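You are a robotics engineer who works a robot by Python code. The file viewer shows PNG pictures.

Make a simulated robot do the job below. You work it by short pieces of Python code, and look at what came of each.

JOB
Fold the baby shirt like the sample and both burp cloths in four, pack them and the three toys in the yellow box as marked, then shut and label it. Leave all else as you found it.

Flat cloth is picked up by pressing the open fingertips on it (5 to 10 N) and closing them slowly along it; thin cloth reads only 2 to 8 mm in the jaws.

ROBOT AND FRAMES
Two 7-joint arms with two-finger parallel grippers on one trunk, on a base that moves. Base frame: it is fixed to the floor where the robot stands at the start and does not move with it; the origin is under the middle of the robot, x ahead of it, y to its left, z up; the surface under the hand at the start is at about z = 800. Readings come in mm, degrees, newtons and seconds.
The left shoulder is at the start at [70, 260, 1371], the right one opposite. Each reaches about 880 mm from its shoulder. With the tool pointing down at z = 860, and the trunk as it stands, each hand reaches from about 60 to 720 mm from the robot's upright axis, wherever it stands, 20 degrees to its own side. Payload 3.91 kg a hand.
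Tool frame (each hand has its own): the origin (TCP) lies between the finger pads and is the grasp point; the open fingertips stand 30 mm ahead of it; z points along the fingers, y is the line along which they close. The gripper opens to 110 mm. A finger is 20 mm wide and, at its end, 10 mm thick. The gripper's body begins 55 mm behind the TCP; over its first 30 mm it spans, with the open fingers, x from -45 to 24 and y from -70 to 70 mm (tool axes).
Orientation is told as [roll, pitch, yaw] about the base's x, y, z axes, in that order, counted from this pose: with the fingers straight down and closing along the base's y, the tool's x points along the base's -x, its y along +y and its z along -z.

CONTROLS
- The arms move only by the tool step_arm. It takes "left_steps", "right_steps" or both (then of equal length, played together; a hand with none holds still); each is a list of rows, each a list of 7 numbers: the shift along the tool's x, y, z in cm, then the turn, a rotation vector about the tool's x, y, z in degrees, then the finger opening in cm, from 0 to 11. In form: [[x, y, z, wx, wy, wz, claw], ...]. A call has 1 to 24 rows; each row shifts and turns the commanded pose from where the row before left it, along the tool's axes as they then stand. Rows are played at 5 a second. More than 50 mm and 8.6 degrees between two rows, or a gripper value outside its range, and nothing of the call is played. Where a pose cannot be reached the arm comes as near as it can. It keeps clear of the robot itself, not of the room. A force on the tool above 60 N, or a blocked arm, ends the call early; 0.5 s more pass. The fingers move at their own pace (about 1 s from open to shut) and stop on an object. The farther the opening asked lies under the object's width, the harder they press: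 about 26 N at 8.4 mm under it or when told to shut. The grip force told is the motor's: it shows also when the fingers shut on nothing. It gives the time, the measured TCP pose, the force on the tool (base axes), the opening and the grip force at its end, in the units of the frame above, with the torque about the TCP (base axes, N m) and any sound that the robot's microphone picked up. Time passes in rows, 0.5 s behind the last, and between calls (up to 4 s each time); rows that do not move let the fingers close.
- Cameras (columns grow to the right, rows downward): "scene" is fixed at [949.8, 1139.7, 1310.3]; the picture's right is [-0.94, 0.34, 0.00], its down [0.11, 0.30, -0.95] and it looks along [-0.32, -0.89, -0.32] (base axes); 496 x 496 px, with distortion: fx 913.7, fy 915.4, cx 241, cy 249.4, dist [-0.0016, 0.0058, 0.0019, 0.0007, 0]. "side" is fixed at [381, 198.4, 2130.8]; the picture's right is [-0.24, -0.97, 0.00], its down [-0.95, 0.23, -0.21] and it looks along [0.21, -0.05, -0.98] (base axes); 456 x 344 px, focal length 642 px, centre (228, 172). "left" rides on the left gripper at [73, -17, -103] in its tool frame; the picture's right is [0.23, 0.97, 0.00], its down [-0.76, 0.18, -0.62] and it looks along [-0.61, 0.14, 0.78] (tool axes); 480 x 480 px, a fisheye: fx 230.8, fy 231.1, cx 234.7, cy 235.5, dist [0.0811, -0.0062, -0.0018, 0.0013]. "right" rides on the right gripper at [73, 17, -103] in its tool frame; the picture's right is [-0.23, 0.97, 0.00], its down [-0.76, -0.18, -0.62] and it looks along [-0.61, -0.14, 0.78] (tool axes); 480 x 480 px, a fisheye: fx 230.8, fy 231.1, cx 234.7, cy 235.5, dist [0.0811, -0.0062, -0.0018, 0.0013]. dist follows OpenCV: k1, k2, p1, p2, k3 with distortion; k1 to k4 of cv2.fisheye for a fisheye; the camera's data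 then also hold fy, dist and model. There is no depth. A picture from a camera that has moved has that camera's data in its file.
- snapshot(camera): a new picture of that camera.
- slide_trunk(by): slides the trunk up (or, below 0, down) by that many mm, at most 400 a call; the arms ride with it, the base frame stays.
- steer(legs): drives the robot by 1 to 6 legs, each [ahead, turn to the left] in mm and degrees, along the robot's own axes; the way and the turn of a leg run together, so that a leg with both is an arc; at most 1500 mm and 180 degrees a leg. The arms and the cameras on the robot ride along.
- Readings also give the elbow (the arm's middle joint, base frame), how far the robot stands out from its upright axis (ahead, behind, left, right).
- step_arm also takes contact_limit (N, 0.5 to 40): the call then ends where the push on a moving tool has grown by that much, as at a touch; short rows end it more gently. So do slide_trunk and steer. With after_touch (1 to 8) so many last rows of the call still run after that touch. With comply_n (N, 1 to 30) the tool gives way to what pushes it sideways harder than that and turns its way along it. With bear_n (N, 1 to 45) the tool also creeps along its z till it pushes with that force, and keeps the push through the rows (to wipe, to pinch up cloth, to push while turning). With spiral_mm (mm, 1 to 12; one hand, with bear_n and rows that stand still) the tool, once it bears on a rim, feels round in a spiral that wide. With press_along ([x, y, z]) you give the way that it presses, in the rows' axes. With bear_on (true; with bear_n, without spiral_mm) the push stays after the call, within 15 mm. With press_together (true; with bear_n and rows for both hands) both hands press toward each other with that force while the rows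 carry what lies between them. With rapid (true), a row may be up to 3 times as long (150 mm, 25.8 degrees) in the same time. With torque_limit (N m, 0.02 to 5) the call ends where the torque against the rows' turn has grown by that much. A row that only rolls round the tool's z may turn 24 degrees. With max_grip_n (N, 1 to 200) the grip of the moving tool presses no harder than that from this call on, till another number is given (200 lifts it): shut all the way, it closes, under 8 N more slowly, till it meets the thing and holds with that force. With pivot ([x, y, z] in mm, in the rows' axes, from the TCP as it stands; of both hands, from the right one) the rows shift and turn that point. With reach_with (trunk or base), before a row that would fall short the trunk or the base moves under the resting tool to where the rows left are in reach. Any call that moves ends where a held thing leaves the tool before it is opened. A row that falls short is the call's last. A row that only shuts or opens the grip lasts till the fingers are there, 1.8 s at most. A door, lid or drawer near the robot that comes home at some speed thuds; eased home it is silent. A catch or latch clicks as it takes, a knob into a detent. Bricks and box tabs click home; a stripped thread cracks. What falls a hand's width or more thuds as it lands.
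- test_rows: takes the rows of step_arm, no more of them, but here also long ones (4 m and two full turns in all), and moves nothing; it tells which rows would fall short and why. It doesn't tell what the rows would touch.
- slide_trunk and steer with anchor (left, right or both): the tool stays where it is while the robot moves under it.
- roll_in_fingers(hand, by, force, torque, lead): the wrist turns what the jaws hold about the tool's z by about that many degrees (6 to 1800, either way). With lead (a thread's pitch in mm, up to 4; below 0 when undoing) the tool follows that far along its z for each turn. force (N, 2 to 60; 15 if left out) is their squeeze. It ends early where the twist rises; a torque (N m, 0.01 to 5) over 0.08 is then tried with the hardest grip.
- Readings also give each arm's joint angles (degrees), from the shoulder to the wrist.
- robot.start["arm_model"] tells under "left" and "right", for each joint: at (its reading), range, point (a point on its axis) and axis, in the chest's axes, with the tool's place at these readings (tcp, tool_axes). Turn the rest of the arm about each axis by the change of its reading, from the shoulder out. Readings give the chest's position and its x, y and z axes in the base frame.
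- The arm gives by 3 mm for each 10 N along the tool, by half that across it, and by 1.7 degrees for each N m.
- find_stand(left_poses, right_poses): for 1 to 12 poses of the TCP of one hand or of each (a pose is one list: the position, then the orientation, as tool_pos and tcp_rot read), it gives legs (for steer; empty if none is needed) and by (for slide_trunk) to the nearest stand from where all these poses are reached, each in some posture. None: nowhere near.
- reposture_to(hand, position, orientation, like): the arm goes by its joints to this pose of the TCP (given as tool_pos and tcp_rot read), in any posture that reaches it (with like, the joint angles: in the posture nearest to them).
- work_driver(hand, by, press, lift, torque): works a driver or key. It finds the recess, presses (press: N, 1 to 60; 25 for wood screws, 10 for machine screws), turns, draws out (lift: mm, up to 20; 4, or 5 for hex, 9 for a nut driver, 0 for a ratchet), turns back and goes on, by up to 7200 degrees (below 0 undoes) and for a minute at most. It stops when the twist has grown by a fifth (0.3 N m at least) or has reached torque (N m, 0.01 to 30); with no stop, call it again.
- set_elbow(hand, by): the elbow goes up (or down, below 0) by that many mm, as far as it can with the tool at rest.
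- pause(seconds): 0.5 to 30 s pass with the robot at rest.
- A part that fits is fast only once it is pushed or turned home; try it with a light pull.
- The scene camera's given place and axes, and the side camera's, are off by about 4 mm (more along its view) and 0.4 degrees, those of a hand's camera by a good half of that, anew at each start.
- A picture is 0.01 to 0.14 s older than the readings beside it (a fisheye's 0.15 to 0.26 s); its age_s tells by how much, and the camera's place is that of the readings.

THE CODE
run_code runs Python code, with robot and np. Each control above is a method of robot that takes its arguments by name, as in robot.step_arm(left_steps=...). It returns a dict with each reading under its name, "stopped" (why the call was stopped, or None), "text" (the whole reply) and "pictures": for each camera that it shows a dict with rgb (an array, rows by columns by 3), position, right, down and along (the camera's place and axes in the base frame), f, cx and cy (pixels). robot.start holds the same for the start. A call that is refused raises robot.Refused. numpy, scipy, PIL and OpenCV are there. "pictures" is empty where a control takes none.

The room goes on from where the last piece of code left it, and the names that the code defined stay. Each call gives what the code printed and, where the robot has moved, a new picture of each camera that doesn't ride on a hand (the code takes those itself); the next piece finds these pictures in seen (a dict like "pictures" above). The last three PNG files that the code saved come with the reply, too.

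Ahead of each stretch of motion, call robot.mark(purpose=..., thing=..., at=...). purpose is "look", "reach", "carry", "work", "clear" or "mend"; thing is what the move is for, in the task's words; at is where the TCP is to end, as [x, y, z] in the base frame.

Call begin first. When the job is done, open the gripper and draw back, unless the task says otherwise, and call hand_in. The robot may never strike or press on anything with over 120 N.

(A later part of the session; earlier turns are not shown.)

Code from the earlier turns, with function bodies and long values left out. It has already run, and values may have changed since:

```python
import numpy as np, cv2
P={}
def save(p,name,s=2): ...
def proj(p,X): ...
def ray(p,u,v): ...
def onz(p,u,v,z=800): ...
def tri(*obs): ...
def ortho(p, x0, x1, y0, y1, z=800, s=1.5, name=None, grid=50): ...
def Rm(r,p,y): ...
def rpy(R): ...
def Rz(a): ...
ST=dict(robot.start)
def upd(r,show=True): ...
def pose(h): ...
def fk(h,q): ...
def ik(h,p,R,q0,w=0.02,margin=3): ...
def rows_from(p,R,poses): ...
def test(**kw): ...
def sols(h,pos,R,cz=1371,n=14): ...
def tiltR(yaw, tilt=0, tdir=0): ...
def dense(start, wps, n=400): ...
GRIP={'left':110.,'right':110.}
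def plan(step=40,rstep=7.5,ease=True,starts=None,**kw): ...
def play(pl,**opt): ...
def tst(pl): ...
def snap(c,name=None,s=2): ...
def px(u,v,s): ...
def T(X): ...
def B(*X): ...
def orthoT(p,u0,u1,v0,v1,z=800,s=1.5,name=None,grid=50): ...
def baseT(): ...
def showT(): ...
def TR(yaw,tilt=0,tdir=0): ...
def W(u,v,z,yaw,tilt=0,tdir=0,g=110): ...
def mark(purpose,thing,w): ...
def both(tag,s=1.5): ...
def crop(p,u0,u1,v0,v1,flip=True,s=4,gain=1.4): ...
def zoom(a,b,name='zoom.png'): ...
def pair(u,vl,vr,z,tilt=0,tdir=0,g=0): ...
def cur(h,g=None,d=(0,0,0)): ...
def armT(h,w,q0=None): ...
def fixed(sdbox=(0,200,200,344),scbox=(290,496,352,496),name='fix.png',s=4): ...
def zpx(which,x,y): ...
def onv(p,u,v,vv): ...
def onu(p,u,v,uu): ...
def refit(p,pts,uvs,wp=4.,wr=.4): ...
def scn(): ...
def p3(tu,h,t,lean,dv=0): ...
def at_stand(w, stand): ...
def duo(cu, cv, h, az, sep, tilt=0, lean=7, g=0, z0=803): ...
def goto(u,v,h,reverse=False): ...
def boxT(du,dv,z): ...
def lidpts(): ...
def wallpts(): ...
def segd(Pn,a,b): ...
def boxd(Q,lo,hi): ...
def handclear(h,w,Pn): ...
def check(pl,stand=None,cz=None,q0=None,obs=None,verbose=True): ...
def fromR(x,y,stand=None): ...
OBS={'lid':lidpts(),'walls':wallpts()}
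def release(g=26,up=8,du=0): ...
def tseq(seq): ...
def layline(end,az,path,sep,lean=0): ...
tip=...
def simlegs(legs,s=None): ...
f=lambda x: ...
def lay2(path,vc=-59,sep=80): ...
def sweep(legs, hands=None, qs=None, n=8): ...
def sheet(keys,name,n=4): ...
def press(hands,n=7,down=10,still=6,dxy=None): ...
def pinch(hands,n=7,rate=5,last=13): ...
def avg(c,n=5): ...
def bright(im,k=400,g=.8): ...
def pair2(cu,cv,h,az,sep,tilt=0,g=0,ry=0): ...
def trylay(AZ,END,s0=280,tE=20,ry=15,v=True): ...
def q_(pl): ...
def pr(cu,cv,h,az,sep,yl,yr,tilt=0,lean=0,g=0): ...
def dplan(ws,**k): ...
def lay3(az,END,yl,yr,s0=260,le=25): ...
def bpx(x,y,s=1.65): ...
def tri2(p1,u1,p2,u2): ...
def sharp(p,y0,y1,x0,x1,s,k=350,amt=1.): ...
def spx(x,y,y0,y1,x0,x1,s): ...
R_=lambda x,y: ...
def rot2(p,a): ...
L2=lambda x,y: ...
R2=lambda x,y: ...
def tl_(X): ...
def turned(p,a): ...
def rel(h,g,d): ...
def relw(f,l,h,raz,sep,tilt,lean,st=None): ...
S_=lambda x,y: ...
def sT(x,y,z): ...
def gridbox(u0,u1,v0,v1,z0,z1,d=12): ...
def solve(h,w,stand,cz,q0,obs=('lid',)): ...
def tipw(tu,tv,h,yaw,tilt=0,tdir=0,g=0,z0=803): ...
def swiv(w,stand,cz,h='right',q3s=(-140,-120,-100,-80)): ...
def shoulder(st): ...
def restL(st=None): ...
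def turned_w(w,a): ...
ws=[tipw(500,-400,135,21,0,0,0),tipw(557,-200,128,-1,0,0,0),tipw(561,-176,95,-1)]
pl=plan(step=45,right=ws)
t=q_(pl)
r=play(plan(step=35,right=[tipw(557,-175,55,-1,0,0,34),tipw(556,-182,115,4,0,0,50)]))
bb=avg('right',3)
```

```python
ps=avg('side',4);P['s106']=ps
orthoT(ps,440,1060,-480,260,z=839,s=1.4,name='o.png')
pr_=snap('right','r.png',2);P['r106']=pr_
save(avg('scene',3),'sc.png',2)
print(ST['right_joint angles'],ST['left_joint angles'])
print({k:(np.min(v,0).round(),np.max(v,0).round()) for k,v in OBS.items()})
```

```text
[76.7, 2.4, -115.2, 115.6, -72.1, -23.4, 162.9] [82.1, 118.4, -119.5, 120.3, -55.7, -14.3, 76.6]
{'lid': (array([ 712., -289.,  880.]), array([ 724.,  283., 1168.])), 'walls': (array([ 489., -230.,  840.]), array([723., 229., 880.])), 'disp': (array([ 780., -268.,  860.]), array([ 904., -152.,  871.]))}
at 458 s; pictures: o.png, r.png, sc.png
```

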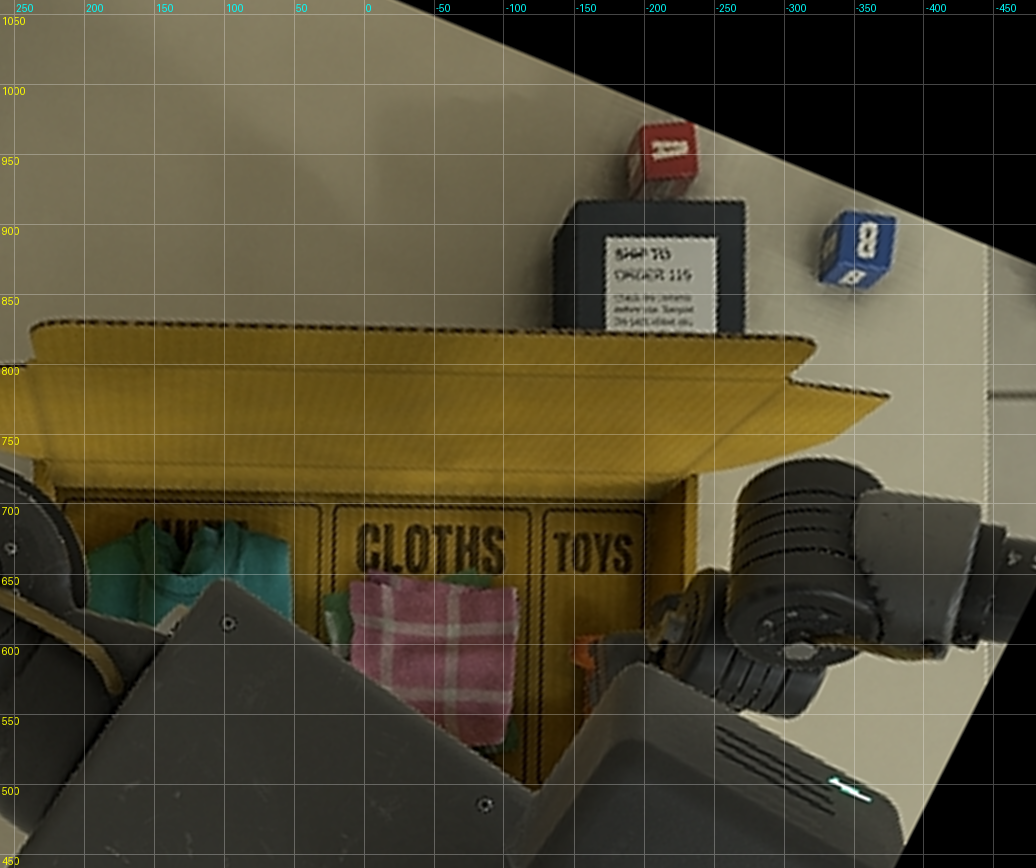

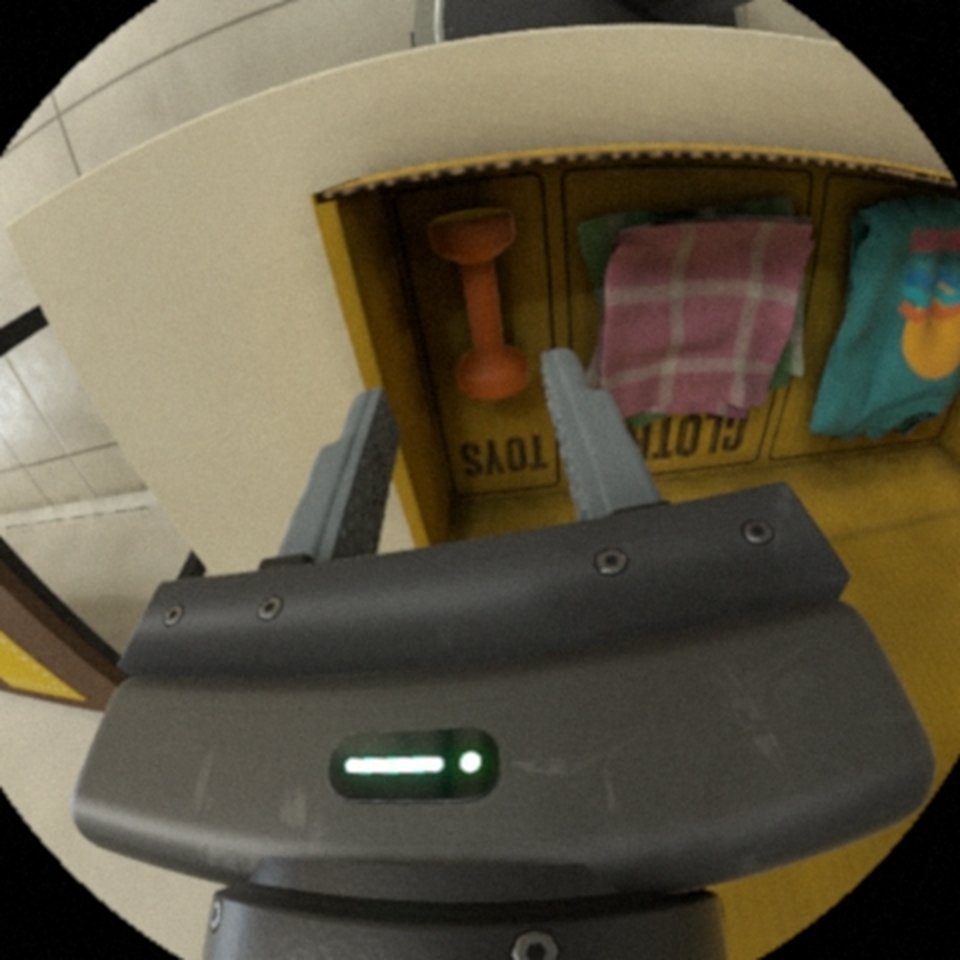

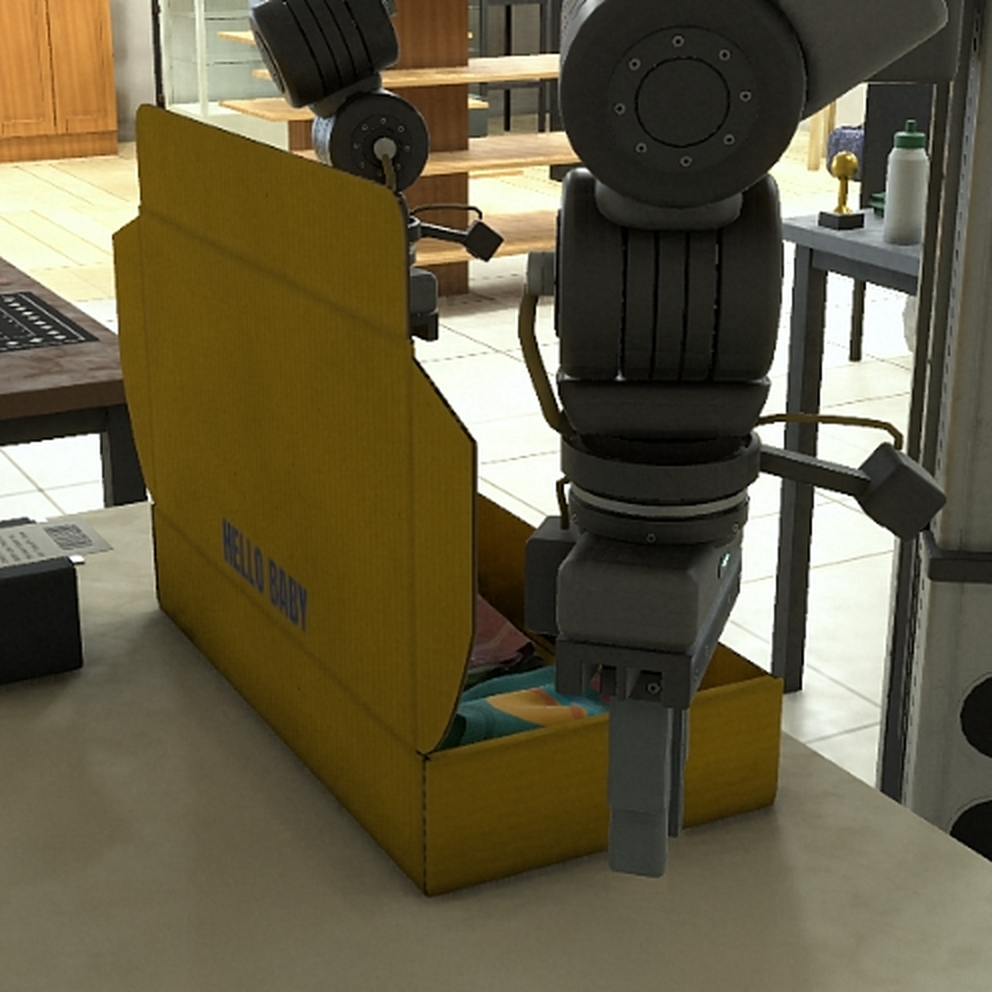

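```python
for tl,td in ((20,-5),(22,-5)):
    ws=[tipw(545,-300,135,2,8,0,55),tipw(570,-410,135,0,15,-5,62),tipw(720,-440,115,-5,tl,td,66),tipw(865,-375,75,-5,tl,td,66),tipw(893,-367,16,-5,tl,td,66)]
    pl=plan(right=ws);print(len(pl['right']));print(q_(pl));check(pl)
    for cz in (1330,1290):
        print(cz);check(pl,cz=cz)
```

```text
17
right hand would fall short: row 16, 17 (row 16: joint 3 at its end (1 is at the shoulder); short by 21.0 mm and 0.0 degrees; the last pose is in reach with the trunk moved by -50.0 mm; with reach_with the robot looks for a place from which the rows are in reach)
right err 26 {'lid': (-3, 'wrist', 16), 'walls': (43, 'fing', 0), 'disp': (37, 'body', 16)} q [64, -17, -145, 12, -26, 23, 125] elbow [ 552. -278. 1206.]
1330
right err 3 {'lid': (-4, 'fore', 16), 'walls': (43, 'fing', 0), 'disp': (37, 'body', 16)} q [69, -18, -145, 13, -31, 27, 125] elbow [ 567. -280. 1180.]
1290
right err 8 {'lid': (17, 'fore', 16), 'walls': (43, 'fing', 0), 'disp': (37, 'body', 16)} q [74, -14, -115, 19, -47, 10, 102] elbow [ 574. -304. 1175.]
17
right hand would fall short: row 16, 17 (row 16: joint 3 at its end (1 is at the shoulder); short by 13.0 mm and 0.0 degrees; the last pose is in reach with the trunk moved by -150.0 mm; with reach_with the robot looks for a place from which the rows are in reach)
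right err 21 {'lid': (-6, 'wrist', 16), 'walls': (43, 'fing', 0), 'disp': (36, 'body', 16)} q [63, -16, -145, 12, -24, 22, 125] elbow [ 550. -278. 1203.]
1330
right err 0 {'lid': (1, 'fore', 16), 'walls': (43, 'fing', 0), 'disp': (36, 'body', 16)} q [69, -16, -135, 15, -34, 21, 117] elbow [ 566. -287. 1183.]
1290
right err 8 {'lid': (27, 'fore', 16), 'walls': (43, 'fing', 0), 'disp': (36, 'body', 16)} q [73, -9, -107, 28, -47, 1, 100] elbow [ 563. -334. 1176.]
at 458 s; pictures: scene, side
```

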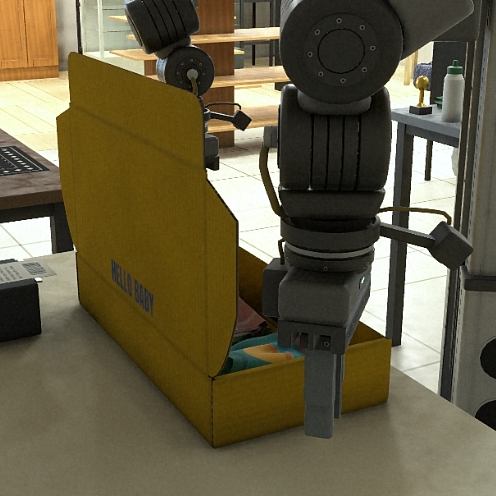

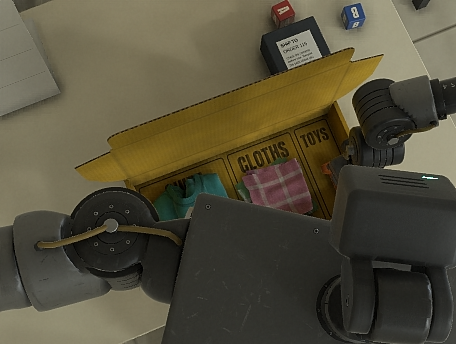

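```python
b=baseT()
qn=np.array([70,20,-115,70,-60,-10,110.])
for nm,(u,v,y) in dict(blue=(891,-367,-5),red=(955.5,-224.6,4)).items():
  for tl in (15,20):
    for hd in (-10,0,10,20,30):
        st=np.array([b[0],b[1],hd])
        pl={'right':[tipw(u-3,v,90,y,tl,y,66),tipw(u,v,50,y,tl,y,66),tipw(u+2,v,16,y,tl,y,66)]}
        print(nm,tl,hd,end=' ');check(pl,stand=st,q0={'right':qn})
```

```text
blue 15 -10 right err 0 {'lid': (51, 'cam', 0), 'walls': (115, 'cam', 2), 'disp': (38, 'body', 2)} q [67, 27, -108, 56, -41, -9, 115] elbow [ 634. -416. 1241.]
blue 15 0 right err 0 {'lid': (51, 'cam', 0), 'walls': (115, 'cam', 2), 'disp': (38, 'body', 2)} q [65, 43, -108, 70, -38, -14, 120] elbow [ 657. -446. 1255.]
blue 15 10 right err 0 {'lid': (51, 'cam', 0), 'walls': (115, 'cam', 2), 'disp': (38, 'body', 2)} q [63, 58, -110, 80, -32, -16, 124] elbow [ 683. -457. 1274.]
blue 15 20 right err 0 {'lid': (51, 'cam', 0), 'walls': (115, 'cam', 2), 'disp': (38, 'body', 2)} q [59, 70, -115, 87, -24, -17, 128] elbow [ 714. -451. 1298.]
blue 15 30 right err 0 {'lid': (51, 'cam', 0), 'walls': (115, 'cam', 2), 'disp': (38, 'body', 2)} q [57, 80, -125, 90, -11, -16, 131] elbow [ 754. -424. 1324.]
blue 20 -10 right err 0 {'lid': (43, 'cam', 0), 'walls': (105, 'cam', 2), 'disp': (37, 'body', 2)} q [66, 31, -108, 62, -36, -14, 115] elbow [ 619. -433. 1239.]
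blue 20 0 right err 0 {'lid': (43, 'cam', 0), 'walls': (105, 'cam', 2), 'disp': (37, 'body', 2)} q [64, 46, -108, 75, -32, -19, 120] elbow [ 644. -458. 1253.]
blue 20 10 right err 0 {'lid': (43, 'cam', 0), 'walls': (105, 'cam', 2), 'disp': (37, 'body', 2)} q [61, 60, -111, 84, -26, -21, 123] elbow [ 673. -466. 1273.]
blue 20 20 right err 0 {'lid': (43, 'cam', 0), 'walls': (105, 'cam', 2), 'disp': (37, 'body', 2)} q [58, 71, -117, 90, -16, -22, 126] elbow [ 707. -456. 1298.]
blue 20 30 right err 0 {'lid': (43, 'cam', 0), 'walls': (105, 'cam', 2), 'disp': (37, 'body', 2)} q [55, 80, -127, 93, -3, -21, 130] elbow [ 751. -426. 1322.]
red 15 -10 right err 0 {'lid': (5, 'fore', 2), 'walls': (113, 'cam', 2), 'disp': (20, 'body', 2)} q [67, 5, -111, 33, -44, -1, 111] elbow [ 685. -276. 1226.]
red 15 0 right err 0 {'lid': (53, 'fore', 2), 'walls': (113, 'cam', 2), 'disp': (20, 'body', 2)} q [67, 24, -107, 57, -43, -11, 119] elbow [ 718. -334. 1238.]
red 15 10 right err 0 {'lid': (81, 'fore', 2), 'walls': (113, 'cam', 2), 'disp': (20, 'body', 2)} q [65, 40, -107, 71, -40, -16, 125] elbow [ 748. -360. 1250.]
red 15 20 right err 0 {'lid': (92, 'cam', 0), 'walls': (113, 'cam', 2), 'disp': (20, 'body', 2)} q [63, 54, -109, 81, -35, -19, 129] elbow [ 778. -367. 1268.]
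red 15 30 right err 0 {'lid': (92, 'cam', 0), 'walls': (113, 'cam', 2), 'disp': (20, 'body', 2)} q [60, 67, -114, 89, -27, -20, 132] elbow [ 807. -358. 1291.]
red 20 -10 right err 0 {'lid': (19, 'fore', 2), 'walls': (99, 'cam', 2), 'disp': (15, 'body', 2)} q [66, 10, -109, 45, -39, -9, 112] elbow [ 676. -311. 1225.]
red 20 0 right err 0 {'lid': (55, 'fore', 2), 'walls': (99, 'cam', 2), 'disp': (15, 'body', 2)} q [66, 27, -107, 63, -38, -17, 119] elbow [ 708. -353. 1235.]
red 20 10 right err 0 {'lid': (78, 'fore', 2), 'walls': (99, 'cam', 2), 'disp': (15, 'body', 2)} q [64, 42, -108, 76, -34, -22, 124] elbow [ 739. -374. 1248.]
red 20 20 right err 0 {'lid': (82, 'cam', 0), 'walls': (99, 'cam', 2), 'disp': (15, 'body', 2)} q [62, 56, -110, 85, -29, -25, 128] elbow [ 770. -377. 1267.]
red 20 30 right err 0 {'lid': (82, 'cam', 0), 'walls': (99, 'cam', 2), 'disp': (15, 'body', 2)} q [59, 68, -115, 91, -20, -26, 131] elbow [ 802. -365. 1290.]
at 458 s; pictures: none, as the robot has not moved
```

```python
b=baseT();hd=-10;a=hd-b[2]
pre=tipw(872,-378,85,-5,20,-5,66)
w_out=turned_w(pre,-a);print(T(w_out[0]).round())
ws=[tipw(545,-290,130,-3,6,-5,56),tipw(555,-430,125,-18,14,-18,62),w_out]
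pl=plan(right=ws);print(len(pl['right']),q_(pl));r_=check(pl)
sweep([[0,a]],hands={'right':w_out},qs={'right':r_['right']})
```

```text
[ 621. -569.  916.]
12 every row is in reach
right err 0 {'lid': (79, 'wrist', 0), 'walls': (43, 'fing', 0), 'disp': (221, 'fing', 0)} q [76, 38, -113, 80, -40, -17, 124] elbow [ 348. -547. 1298.]
sweep {'left': (149, 'lid', 'body', [323.0, 53.0, -33.0]), 'right': (43, 'lid', 'cam', [323.0, 53.0, -10.0])}
at 458 s; pictures: scene, side
```

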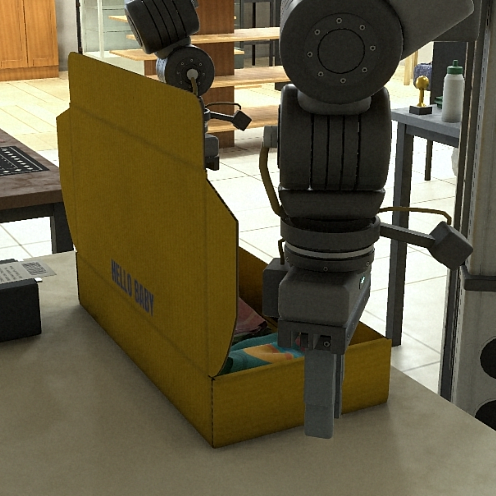

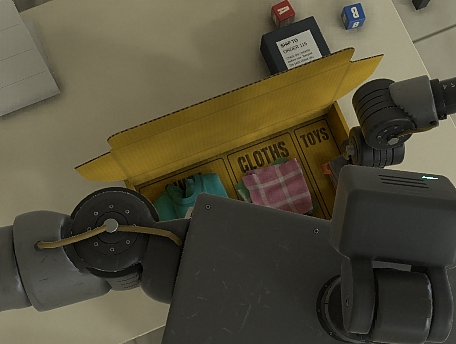

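```python
mark('reach','blue toy block',tipw(893,-367,16,-5,20,-5,66))
r=play(pl)
if not r['stopped']:
    r=robot.steer(legs=[[0,float(a)]]);upd(r,True)
showT()
p=avg('right',3);P['r107']=p;save(p,'r.png',2)
orthoT(p,820,1020,-440,-160,z=839,s=3,name='o.png',grid=20)
```

```text
t 460.7 stopped: None base [311.5, 101.7, -27.1] chest [311.6, 100.4, 1388.6]
  left [677.7, 585.1, 994.7] [0.2, -0.1, -36.8] F [0.4, -0.1, -0.3] gap 21.6 0.2 q [82, 118, -120, 120, -56, -14, 76] el [509.0, 680.0, 1395.0]
  right [699.5, -468.9, 916.0] [-0.2, -19.7, -22.0] F [-0.4, 0.2, 0.6] gap 65.3 0.1 q [75, 38, -112, 80, -41, -18, 123] el [427.0, -489.0, 1297.1]
  > right joints allow a turn about the tool's z of: [270.0, -310.0]
t 462.5 stopped: None base [313.1, 102.2, -1.0] chest [311.7, 99.3, 1388.6]
  left [429.5, 695.3, 995.5] [0.3, -0.1, -11.0] F [0.4, 0.1, -0.1] gap 21.6 0.1 q [82, 118, -120, 120, -56, -14, 77] el [236.0, 708.0, 1395.0]
  right [908.6, -242.6, 916.1] [-0.2, -19.8, 3.9] F [-0.3, 0.0, 0.4] gap 65.3 0.1 q [75, 39, -112, 80, -41, -18, 123] el [673.0, -380.0, 1297.0]
baseT [325.   53.7  -9.7] chest z 1388.6
  T left [529.7 622.3 995.5] [  0.3  -0.1 -19.7] elbow [ 340.  664. 1395.]
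  T right [ 861.4 -377.2  916.1] [ -0.2 -19.8  -4.8] elbow [ 608. -477. 1297.]
at 463 s; pictures: scene, side, r.png, o.png
```

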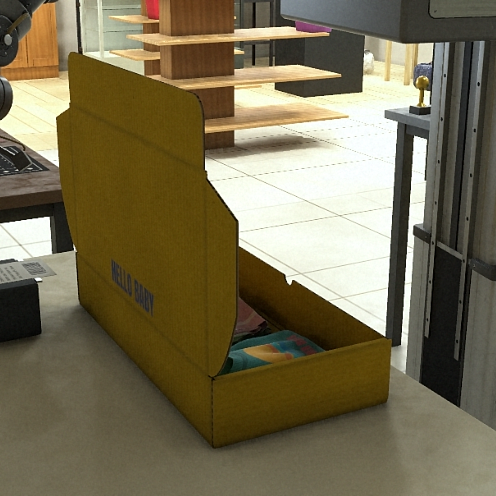

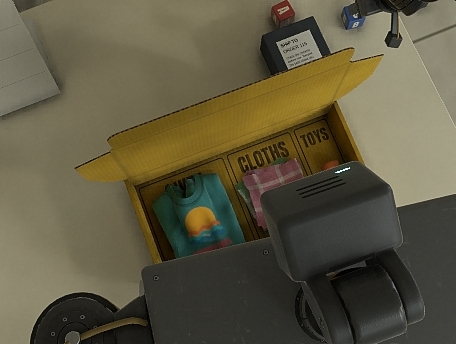

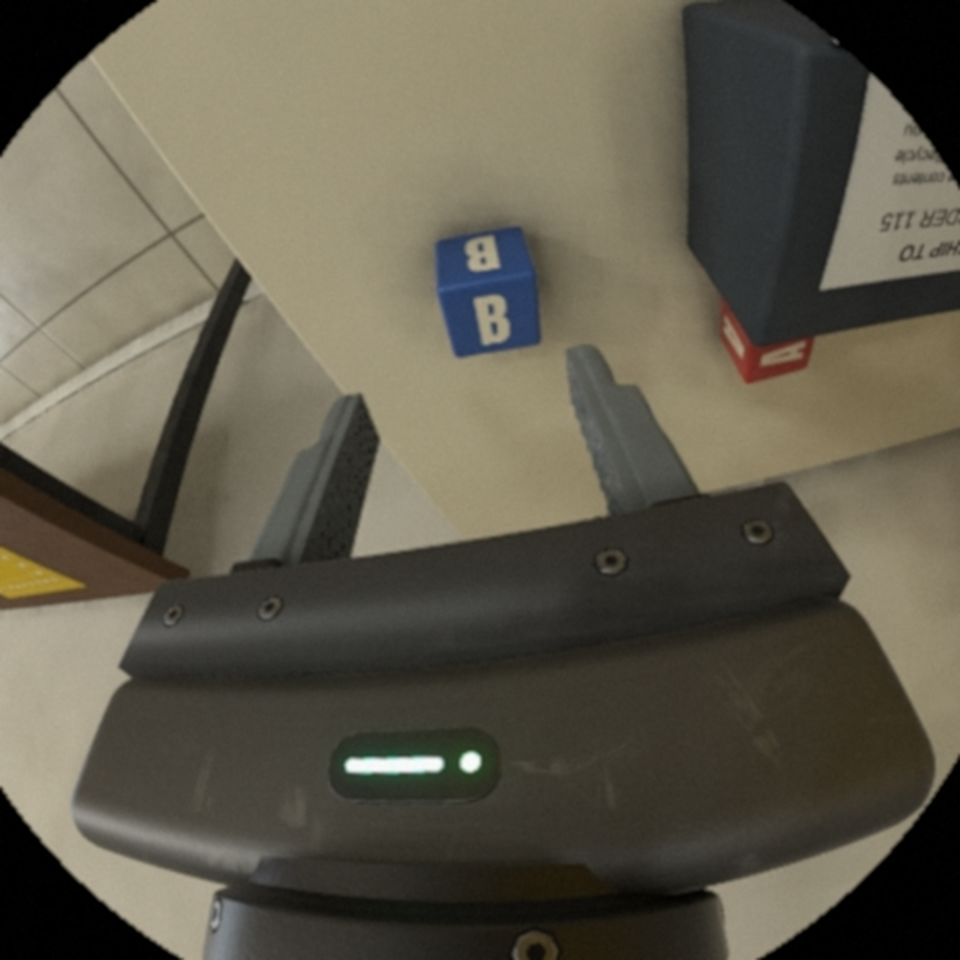

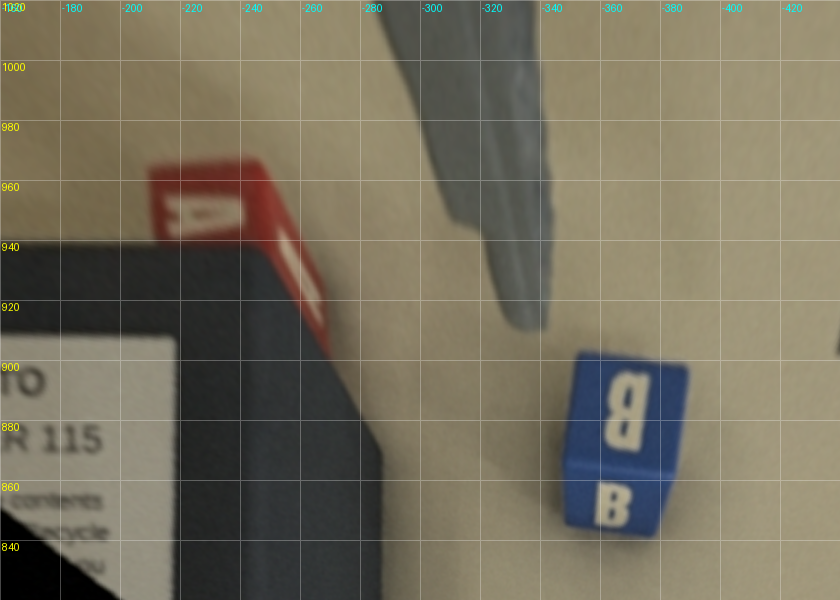

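```python
g=tipw(886,-369.2,16,-7,20,-7,62)
pl=plan(step=30,right=[tipw(879,-369,52,-7,20,-7,64),g]);check(pl)
mark('reach','blue toy block',g)
r=play(pl)
r=robot.step_arm(right_steps=[[0,0,0,0,0,0,2.8]],max_grip_n=20);GRIP['right']=28;upd(r,True)
showT();print(tip('right'))
p=snap('right','r.png',1.5)
```

```text
right err 0 {'lid': (36, 'cam', 1), 'walls': (101, 'cam', 3), 'disp': (37, 'body', 3)} q [67, 32, -113, 65, -34, -15, 121] elbow [ 623. -438. 1248.]
t 463.7 stopped: None base [313.2, 102.2, -1.1] chest [311.6, 100.2, 1388.6]
  left [429.8, 695.9, 995.1] [0.3, -0.1, -11.0] F [0.4, 0.1, -0.2] gap 21.6 0.0 q [82, 118, -120, 120, -56, -14, 77] el [237.0, 708.0, 1395.0]
  right [921.2, -230.7, 847.2] [-0.2, -19.8, 1.8] F [-0.6, -0.2, 0.6] gap 62.5 0.0 q [67, 31, -111, 65, -35, -15, 120] el [680.0, -338.0, 1244.9]
  > right joints allow a turn about the tool's z of: [250.0, -310.0]
t 465.1 stopped: None base [313.2, 102.2, -1.1] chest [311.4, 100.4, 1388.6]
  left [429.6, 696.1, 995.0] [0.2, -0.1, -11.0] F [0.3, 0.2, -0.2] gap 21.6 0.2 q [82, 118, -120, 120, -56, -14, 77] el [237.0, 708.0, 1395.0]
  right [921.1, -231.1, 847.3] [-0.2, -19.8, 1.8] F [-0.9, -0.2, 0.8] gap 39.4 18.5 q [67, 31, -111, 65, -35, -15, 120] el [680.0, -339.0, 1245.0]
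  > right joints allow a turn about the tool's z of: [250.0, -310.0]
baseT [325.1  53.6  -9.8] chest z 1388.6
  T left [529.9 623.1 995. ] [  0.2  -0.1 -19.7] elbow [ 341.  664. 1395.]
  T right [ 875.5 -367.8  847.3] [ -0.2 -19.8  -6.9] elbow [ 621. -438. 1245.]
[ 885.62123816 -369.09207952  819.0737489 ]
at 465 s; pictures: scene, side, r.png
```

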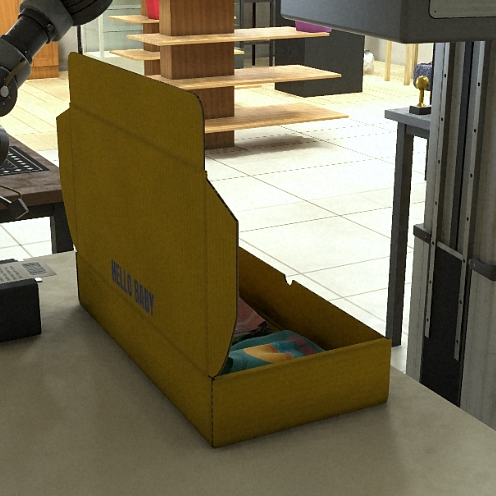

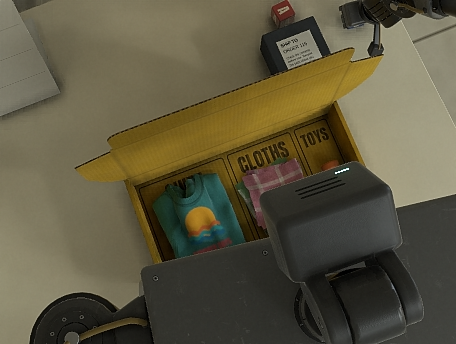

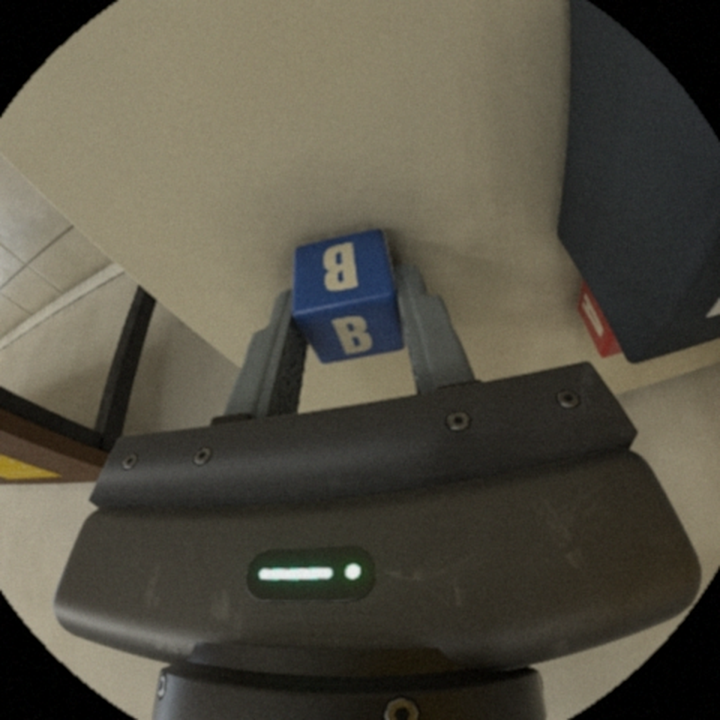

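```python
G=28
ws=[tipw(880,-375,60,-7,20,-7,G),tipw(830,-415,100,-10,20,-10,G),tipw(720,-440,115,-15,15,-15,G),tipw(635,-390,122,-10,12,-10,G),tipw(630,-280,125,-4,15,-4,G),tipw(655,-190,122,-1,20,-1,G),tipw(675,-175,75,-1,20,-1,G),tipw(680,-175,22,-1,20,-1,G)]
pl=plan(right=ws);print(len(pl['right']),q_(pl));check(pl)
for i,w in enumerate(pl['right']):
    pass
st=np.array([*baseT()[:2],0.])
check(pl,stand=st)
```

```text
18 right hand would fall short: row 14 (row 14: joint 3, 7 at its end (1 is at the shoulder); short by 35.0 mm and 2.0 degrees; another posture of the arm reaches the last pose; with reach_with the robot looks for a place from which the rows are in reach)
right err 16 {'lid': (3, 'wrist', 15), 'walls': (12, 'body', 17), 'disp': (48, 'body', 0)} q [50, 31, -100, 110, -54, -60, 142] elbow [ 573. -425. 1166.]
right err 25 {'lid': (-4, 'wrist', 15), 'walls': (12, 'body', 17), 'disp': (48, 'body', 0)} q [41, 41, -92, 116, -52, -65, 142] elbow [ 592. -433. 1156.]
at 465 s; pictures: scene, side
```

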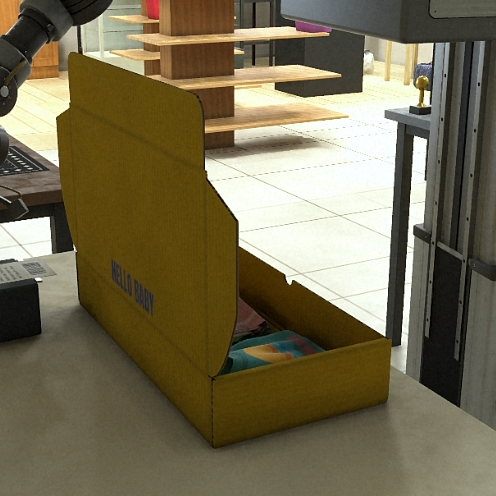

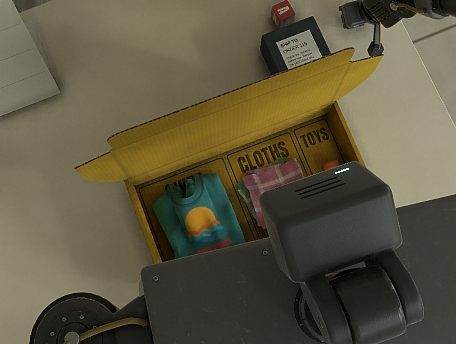

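```python
b=baseT()
for hd in (-30,-36):
    a=hd-b[2];st=np.array([b[0],b[1],hd])
    up=[tipw(881,-373,55,-7,20,-7,G),tipw(868,-385,105,-7,20,-7,G)]
    w0=turned_w(up[-1],a);print(T(w0[0]).round())
    ws=[tipw(590,-420,122,-18,18,-18,G),tipw(600,-290,125,-5,18,-5,G),tipw(640,-190,118,-1,20,-1,G),tipw(670,-175,70,-1,20,-1,G),tipw(680,-175,22,-1,20,-1,G)]
    pl2=plan(right=ws,starts={'right':w0})
    pl1=plan(right=up);q1=check(pl1)
    check(pl2,stand=st,q0=q1)
    print(q_({'right':pl1['right']+[at_stand(w,st) for w in pl2['right']]}))
```

```text
[ 674. -541.  936.]
right err 0 {'lid': (40, 'cam', 1), 'walls': (109, 'cam', 0), 'disp': (46, 'body', 0)} q [76, 41, -109, 83, -44, -19, 125] elbow [ 599. -488. 1305.]
right err 0 {'lid': (21, 'body', 13), 'walls': (12, 'body', 13), 'disp': (93, 'fing', 12)} q [65, 7, -118, 95, -46, -44, 140] elbow [ 536. -393. 1214.]
every row is in reach
[ 610. -574.  936.]
right err 0 {'lid': (40, 'cam', 1), 'walls': (109, 'cam', 0), 'disp': (46, 'body', 0)} q [76, 41, -109, 83, -44, -19, 125] elbow [ 599. -488. 1305.]
right err 0 {'lid': (21, 'body', 13), 'walls': (12, 'body', 13), 'disp': (93, 'fing', 12)} q [65, 2, -118, 90, -46, -41, 135] elbow [ 509. -384. 1212.]
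every row is in reach
at 465 s; pictures: scene, side
```

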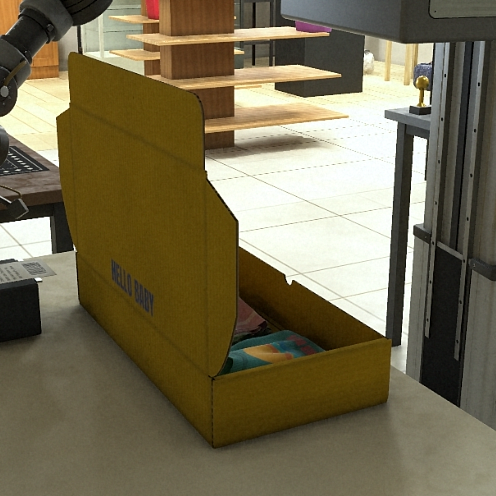

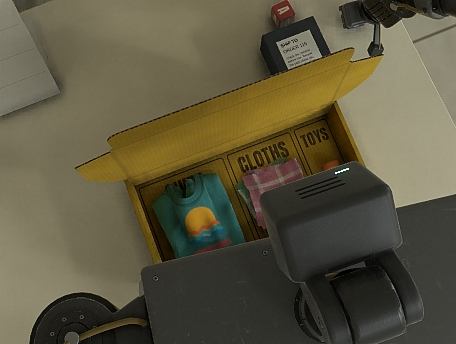

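```python
mark('carry','blue toy block',tipw(678,-175,19,-1,20,-1,G))
r=play(plan(right=up))
if not r['stopped']:
    r=robot.steer(legs=[[0,float(-33-baseT()[2])]]);upd(r,True)
if not r['stopped']:
    pl=plan(right=[tipw(590,-420,122,-18,18,-18,G),tipw(600,-290,125,-5,18,-5,G),tipw(636,-190,118,-1,20,-1,G),tipw(655,-177,80,-1,20,-1,G)])
    t=q_(pl);print(t);check(pl)
    if 'every row' in t: r=play(pl)
showT();print(tip('right'))
p=avg('right',3);P['r108']=p;save(p,'r.png',2)
orthoT(p,520,740,-260,-80,z=803.5,s=4,name='o.png',grid=20)
```

```text
t 466.7 stopped: None base [313.2, 102.2, -1.1] chest [311.5, 100.4, 1388.0]
  left [429.6, 696.1, 995.0] [0.3, -0.1, -11.0] F [0.3, 0.1, -0.2] gap 21.6 0.0 q [82, 118, -120, 120, -56, -14, 77] el [236.0, 708.0, 1395.0]
  right [905.7, -249.9, 936.3] [0.2, -20.1, 1.6] F [-0.7, 0.2, -0.1] gap 39.4 17.9 q [77, 41, -110, 83, -44, -19, 126] el [667.0, -392.0, 1308.0]
  > right joints allow a turn about the tool's z of: [60.0, -310.0]
t 468.8 stopped: None base [311.1, 98.4, -24.5] chest [311.4, 99.4, 1388.0]
  left [657.1, 599.0, 995.6] [0.3, -0.1, -34.4] F [0.5, -0.1, 0.0] gap 21.6 0.2 q [82, 118, -119, 120, -56, -14, 77] el [485.0, 687.0, 1395.0]
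  right [717.8, -457.5, 935.5] [0.3, -20.1, -21.8] F [-0.7, 0.2, 0.2] gap 39.4 18.1 q [77, 41, -110, 83, -44, -19, 126] el [442.0, -493.0, 1307.0]
every row is in reach
right err 0 {'lid': (43, 'wrist', 11), 'walls': (18, 'fing', 11), 'disp': (116, 'fing', 11)} q [70, 5, -115, 106, -59, -45, 152] elbow [ 528. -405. 1245.]
t 472.0 stopped: None base [311.1, 98.4, -24.5] chest [311.8, 100.3, 1387.9]
  left [657.2, 599.7, 995.1] [0.2, -0.1, -34.4] F [0.5, 0.0, -0.1] gap 21.6 0.2 q [82, 118, -119, 120, -56, -14, 77] el [484.0, 687.0, 1395.0]
  right [664.5, -77.1, 911.3] [0.0, -20.1, 7.4] F [-0.4, 0.0, 0.3] gap 39.4 17.4 q [69, 6, -114, 106, -59, -45, 152] el [582.0, -321.0, 1243.0]
  > right joints allow a turn about the tool's z of: [30.0, -340.0]
baseT [322.4  50.2 -33.2] chest z 1387.9
  T left [740.3 493.4 995.1] [  0.2  -0.1 -43.1] elbow [ 582.  606. 1395.]
  T right [ 645.2 -176.7  911.3] [  0.  -20.1  -1.3] elbow [ 527. -405. 1243.]
[ 655.49911574 -176.95959539  883.12717244]
at 472 s; pictures: scene, side, r.png, o.png
```

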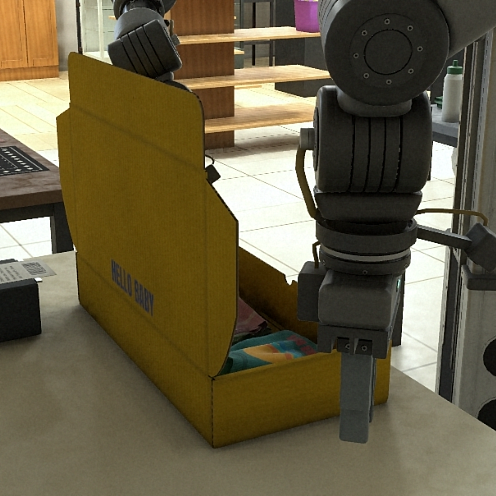

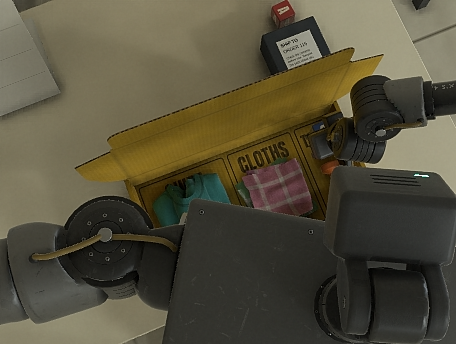

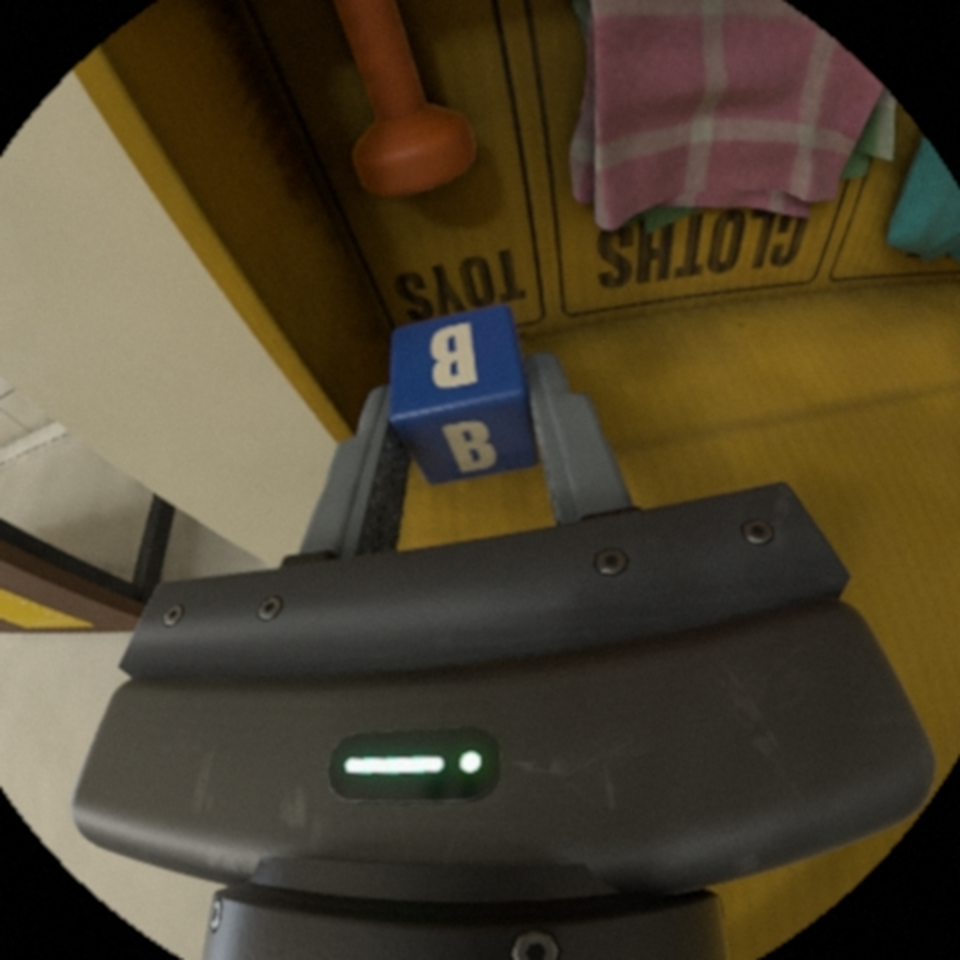

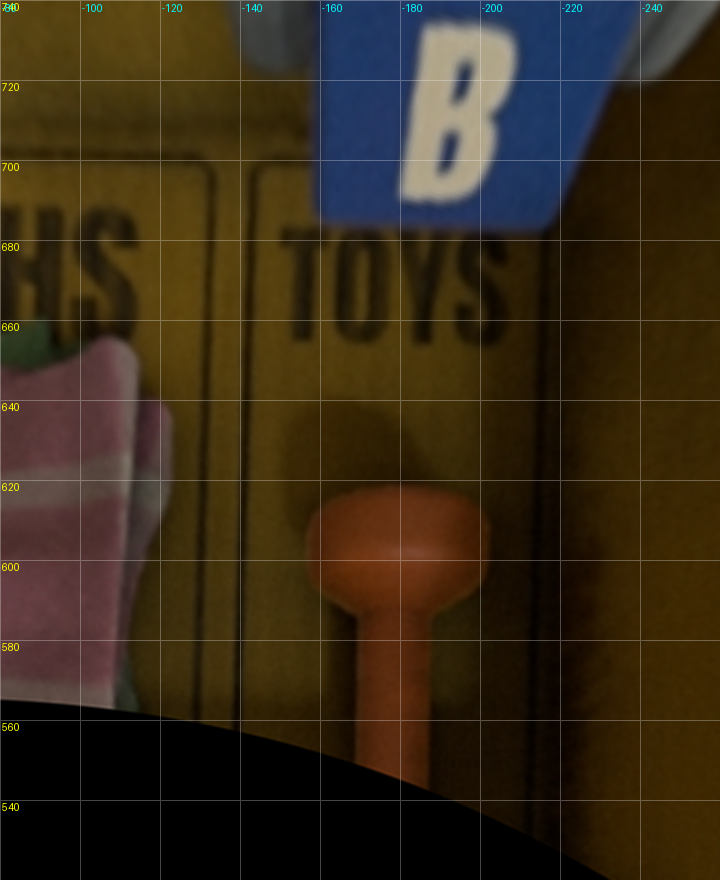

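```python
g=tipw(681,-179,17,-1.5,20,-1.5,G)
mark('carry','blue toy block',g)
r=play(plan(step=30,right=[tipw(676,-178.5,48,-1.5,20,-1.5,G),tipw(681,-179,26,-1.5,20,-1.5,G)]))
if not r['stopped']:
    r=play(plan(step=4,ease=False,right=[tipw(681,-179,15,-1.5,20,-1.5,G)]),contact_limit=2.5)
print(tip('right'))
p=snap('right','r.png',1.5)
```

```text
t 473.2 stopped: None base [311.1, 98.4, -24.5] chest [311.6, 100.3, 1387.2]
  left [657.2, 599.7, 995.2] [0.3, -0.1, -34.4] F [0.6, 0.0, -0.2] gap 21.6 0.1 q [82, 118, -119, 120, -56, -14, 77] el [484.0, 687.0, 1394.0]
  right [690.1, -75.9, 857.5] [0.0, -20.1, 7.4] F [-0.7, -0.2, 0.1] gap 39.4 17.5 q [65, 5, -117, 93, -47, -42, 137] el [573.0, -310.0, 1214.0]
  > right joints allow a turn about the tool's z of: [200.0, -330.0]
t 474.5 stopped: stopped in row 3 (right hand): the force on the tool changed by as much as was asked; the commanded pose now lies on the row's line, as far along as the tool got base [311.1, 98.4, -24.5] chest [311.7, 100.6, 1387.2]
  left [657.3, 599.8, 995.0] [0.2, -0.1, -34.4] F [0.6, -0.2, 0.0] gap 21.6 0.1 q [82, 118, -119, 120, -56, -14, 77] el [484.0, 687.0, 1394.0]
  right [689.6, -75.0, 850.3] [0.0, -20.0, 7.4] F [-0.5, 0.2, 1.0] gap 39.4 17.4 q [64, 5, -117, 92, -46, -42, 136] el [570.0, -309.0, 1209.0]
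  > right joints allow a turn about the tool's z of: [200.0, -330.0]
  > stopped in row 3 (right hand): the force on the tool changed by as much as was asked; the commanded pose now lies on the row's line, as far along as the tool got
[ 680.57878614 -178.67928891  822.10922138]
at 474 s; pictures: scene, side, r.png
```

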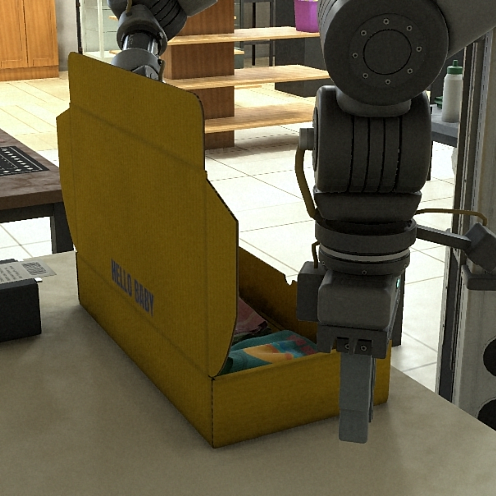

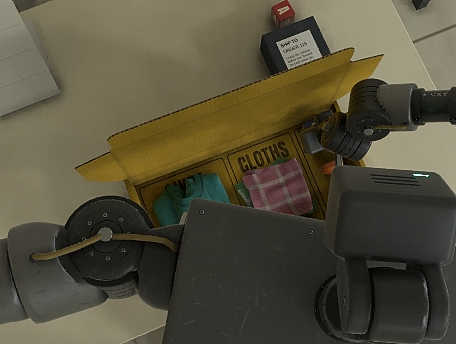

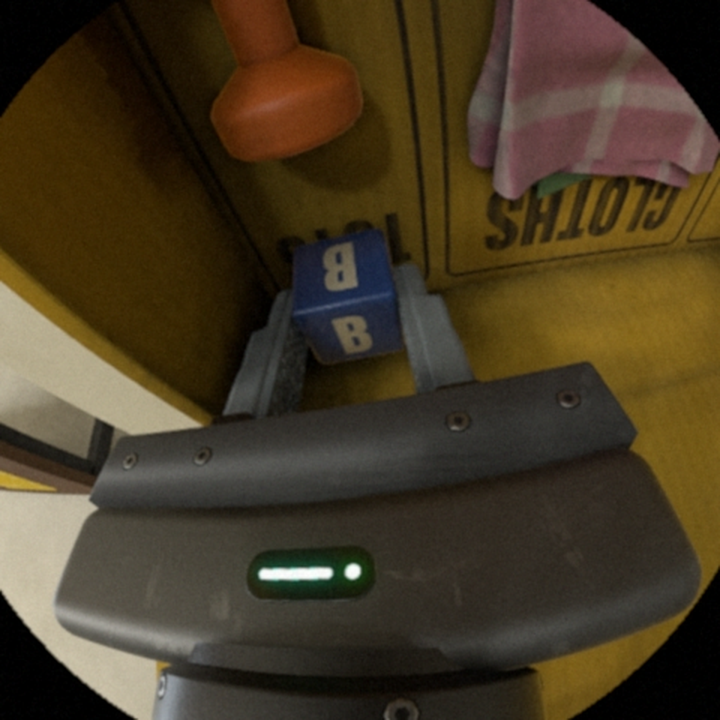

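```python
b=baseT();hd=4;a=hd-b[2]
pre=tipw(945,-250,95,2,20,2,64)
w_out=turned_w(pre,-a);print(T(w_out[0]).round())
w0=cur('right',51)
ws=[tipw(672,-178,55,-1.5,20,-1.5,51),tipw(640,-188,108,-1.5,20,-1.5,52),tipw(603,-290,118,-5,18,-5,56),tipw(590,-430,115,-18,18,-18,60),w_out]
pl=plan(right=ws,starts={'right':w0});print(len(pl['right']),q_(pl));r_=check(pl)
sweep([[0,a]],hands={'right':w_out},qs={'right':r_['right']},n=16)
```

```text
[ 628. -559.  926.]
14 every row is in reach
right err 0 {'lid': (24, 'body', 0), 'walls': (4, 'fing', 1), 'disp': (94, 'fing', 0)} q [76, 41, -111, 84, -44, -21, 131] elbow [ 359. -555. 1302.]
sweep {'left': (160, 'lid', 'body', [322.0, 50.0, -31.0]), 'right': (25, 'disp', 'fing', [322.0, 50.0, -1.0])}
at 474 s; pictures: scene, side
```

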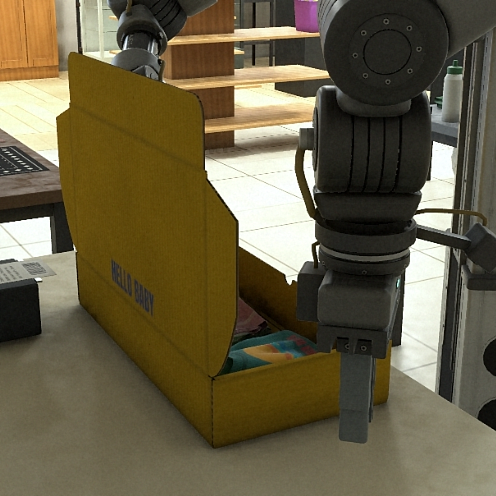

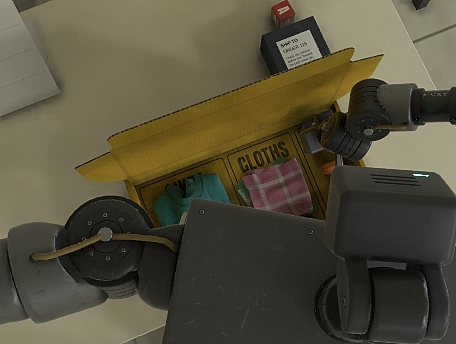

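```python
mark('clear','blue toy block',tipw(648,-178,100,-1.5,20,-1.5,52))
r=robot.step_arm(right_steps=[[0,0,0,0,0,0,5.0]]);GRIP['right']=50;upd(r,False)
ws=[tipw(672,-177,55,-1.5,20,-1.5,50),tipw(646,-178,102,-1.5,20,-1.5,51),tipw(612,-260,118,-4,18,-4,54),tipw(590,-430,115,-18,18,-18,60),w_out]
pl=plan(right=ws);check(pl)
n1=4
play({'right':pl['right']}) if False else None
mark('reach','red toy block',tipw(953,-227,16,4,20,4,62))
r=play(pl)
if not r['stopped']:
    r=robot.steer(legs=[[0,float(a)]]);upd(r,True)
showT()
p=avg('right',3);P['r109']=p;save(p,'r.png',2)
orthoT(p,860,1020,-320,-120,z=841,s=4,name='o.png',grid=20)
```

```text
right err 0 {'lid': (24, 'body', 0), 'walls': (6, 'fing', 0), 'disp': (94, 'fing', 0)} q [76, 41, -111, 84, -44, -22, 131] elbow [ 359. -555. 1302.]
t 478.3 stopped: None base [311.1, 98.4, -24.5] chest [311.7, 100.4, 1387.4]
  left [657.2, 599.7, 995.1] [0.2, -0.1, -34.4] F [0.4, 0.0, 0.3] gap 21.6 0.0 q [82, 118, -119, 120, -56, -14, 77] el [484.0, 687.0, 1395.0]
  right [705.6, -458.1, 927.4] [-0.2, -19.9, -26.3] F [-0.5, 0.3, 0.7] gap 63.4 0.1 q [74, 42, -107, 84, -46, -22, 130] el [434.0, -494.0, 1296.0]
  > right joints allow a turn about the tool's z of: [50.0, -320.0]
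t 480.6 stopped: None base [312.0, 100.2, 13.3] chest [311.9, 99.7, 1387.4]
  left [276.3, 706.3, 995.6] [0.3, -0.1, 3.6] F [0.2, 0.3, 0.0] gap 21.6 0.0 q [82, 118, -119, 120, -56, -14, 77] el [86.0, 669.0, 1395.0]
  right [965.8, -96.9, 926.9] [-0.2, -19.9, 11.8] F [-0.8, -0.1, 0.4] gap 63.4 0.1 q [74, 42, -107, 84, -46, -22, 130] el [774.0, -292.0, 1296.0]
baseT [323.6  51.9   4.6] chest z 1387.4
  T left [380.  656.4 995.6] [ 0.3 -0.1 -5.1] elbow [ 186.  648. 1395.]
  T right [ 940.  -241.9  926.9] [ -0.2 -19.9   3.1] elbow [ 721. -406. 1296.]
at 481 s; pictures: scene, side, r.png, o.png
```

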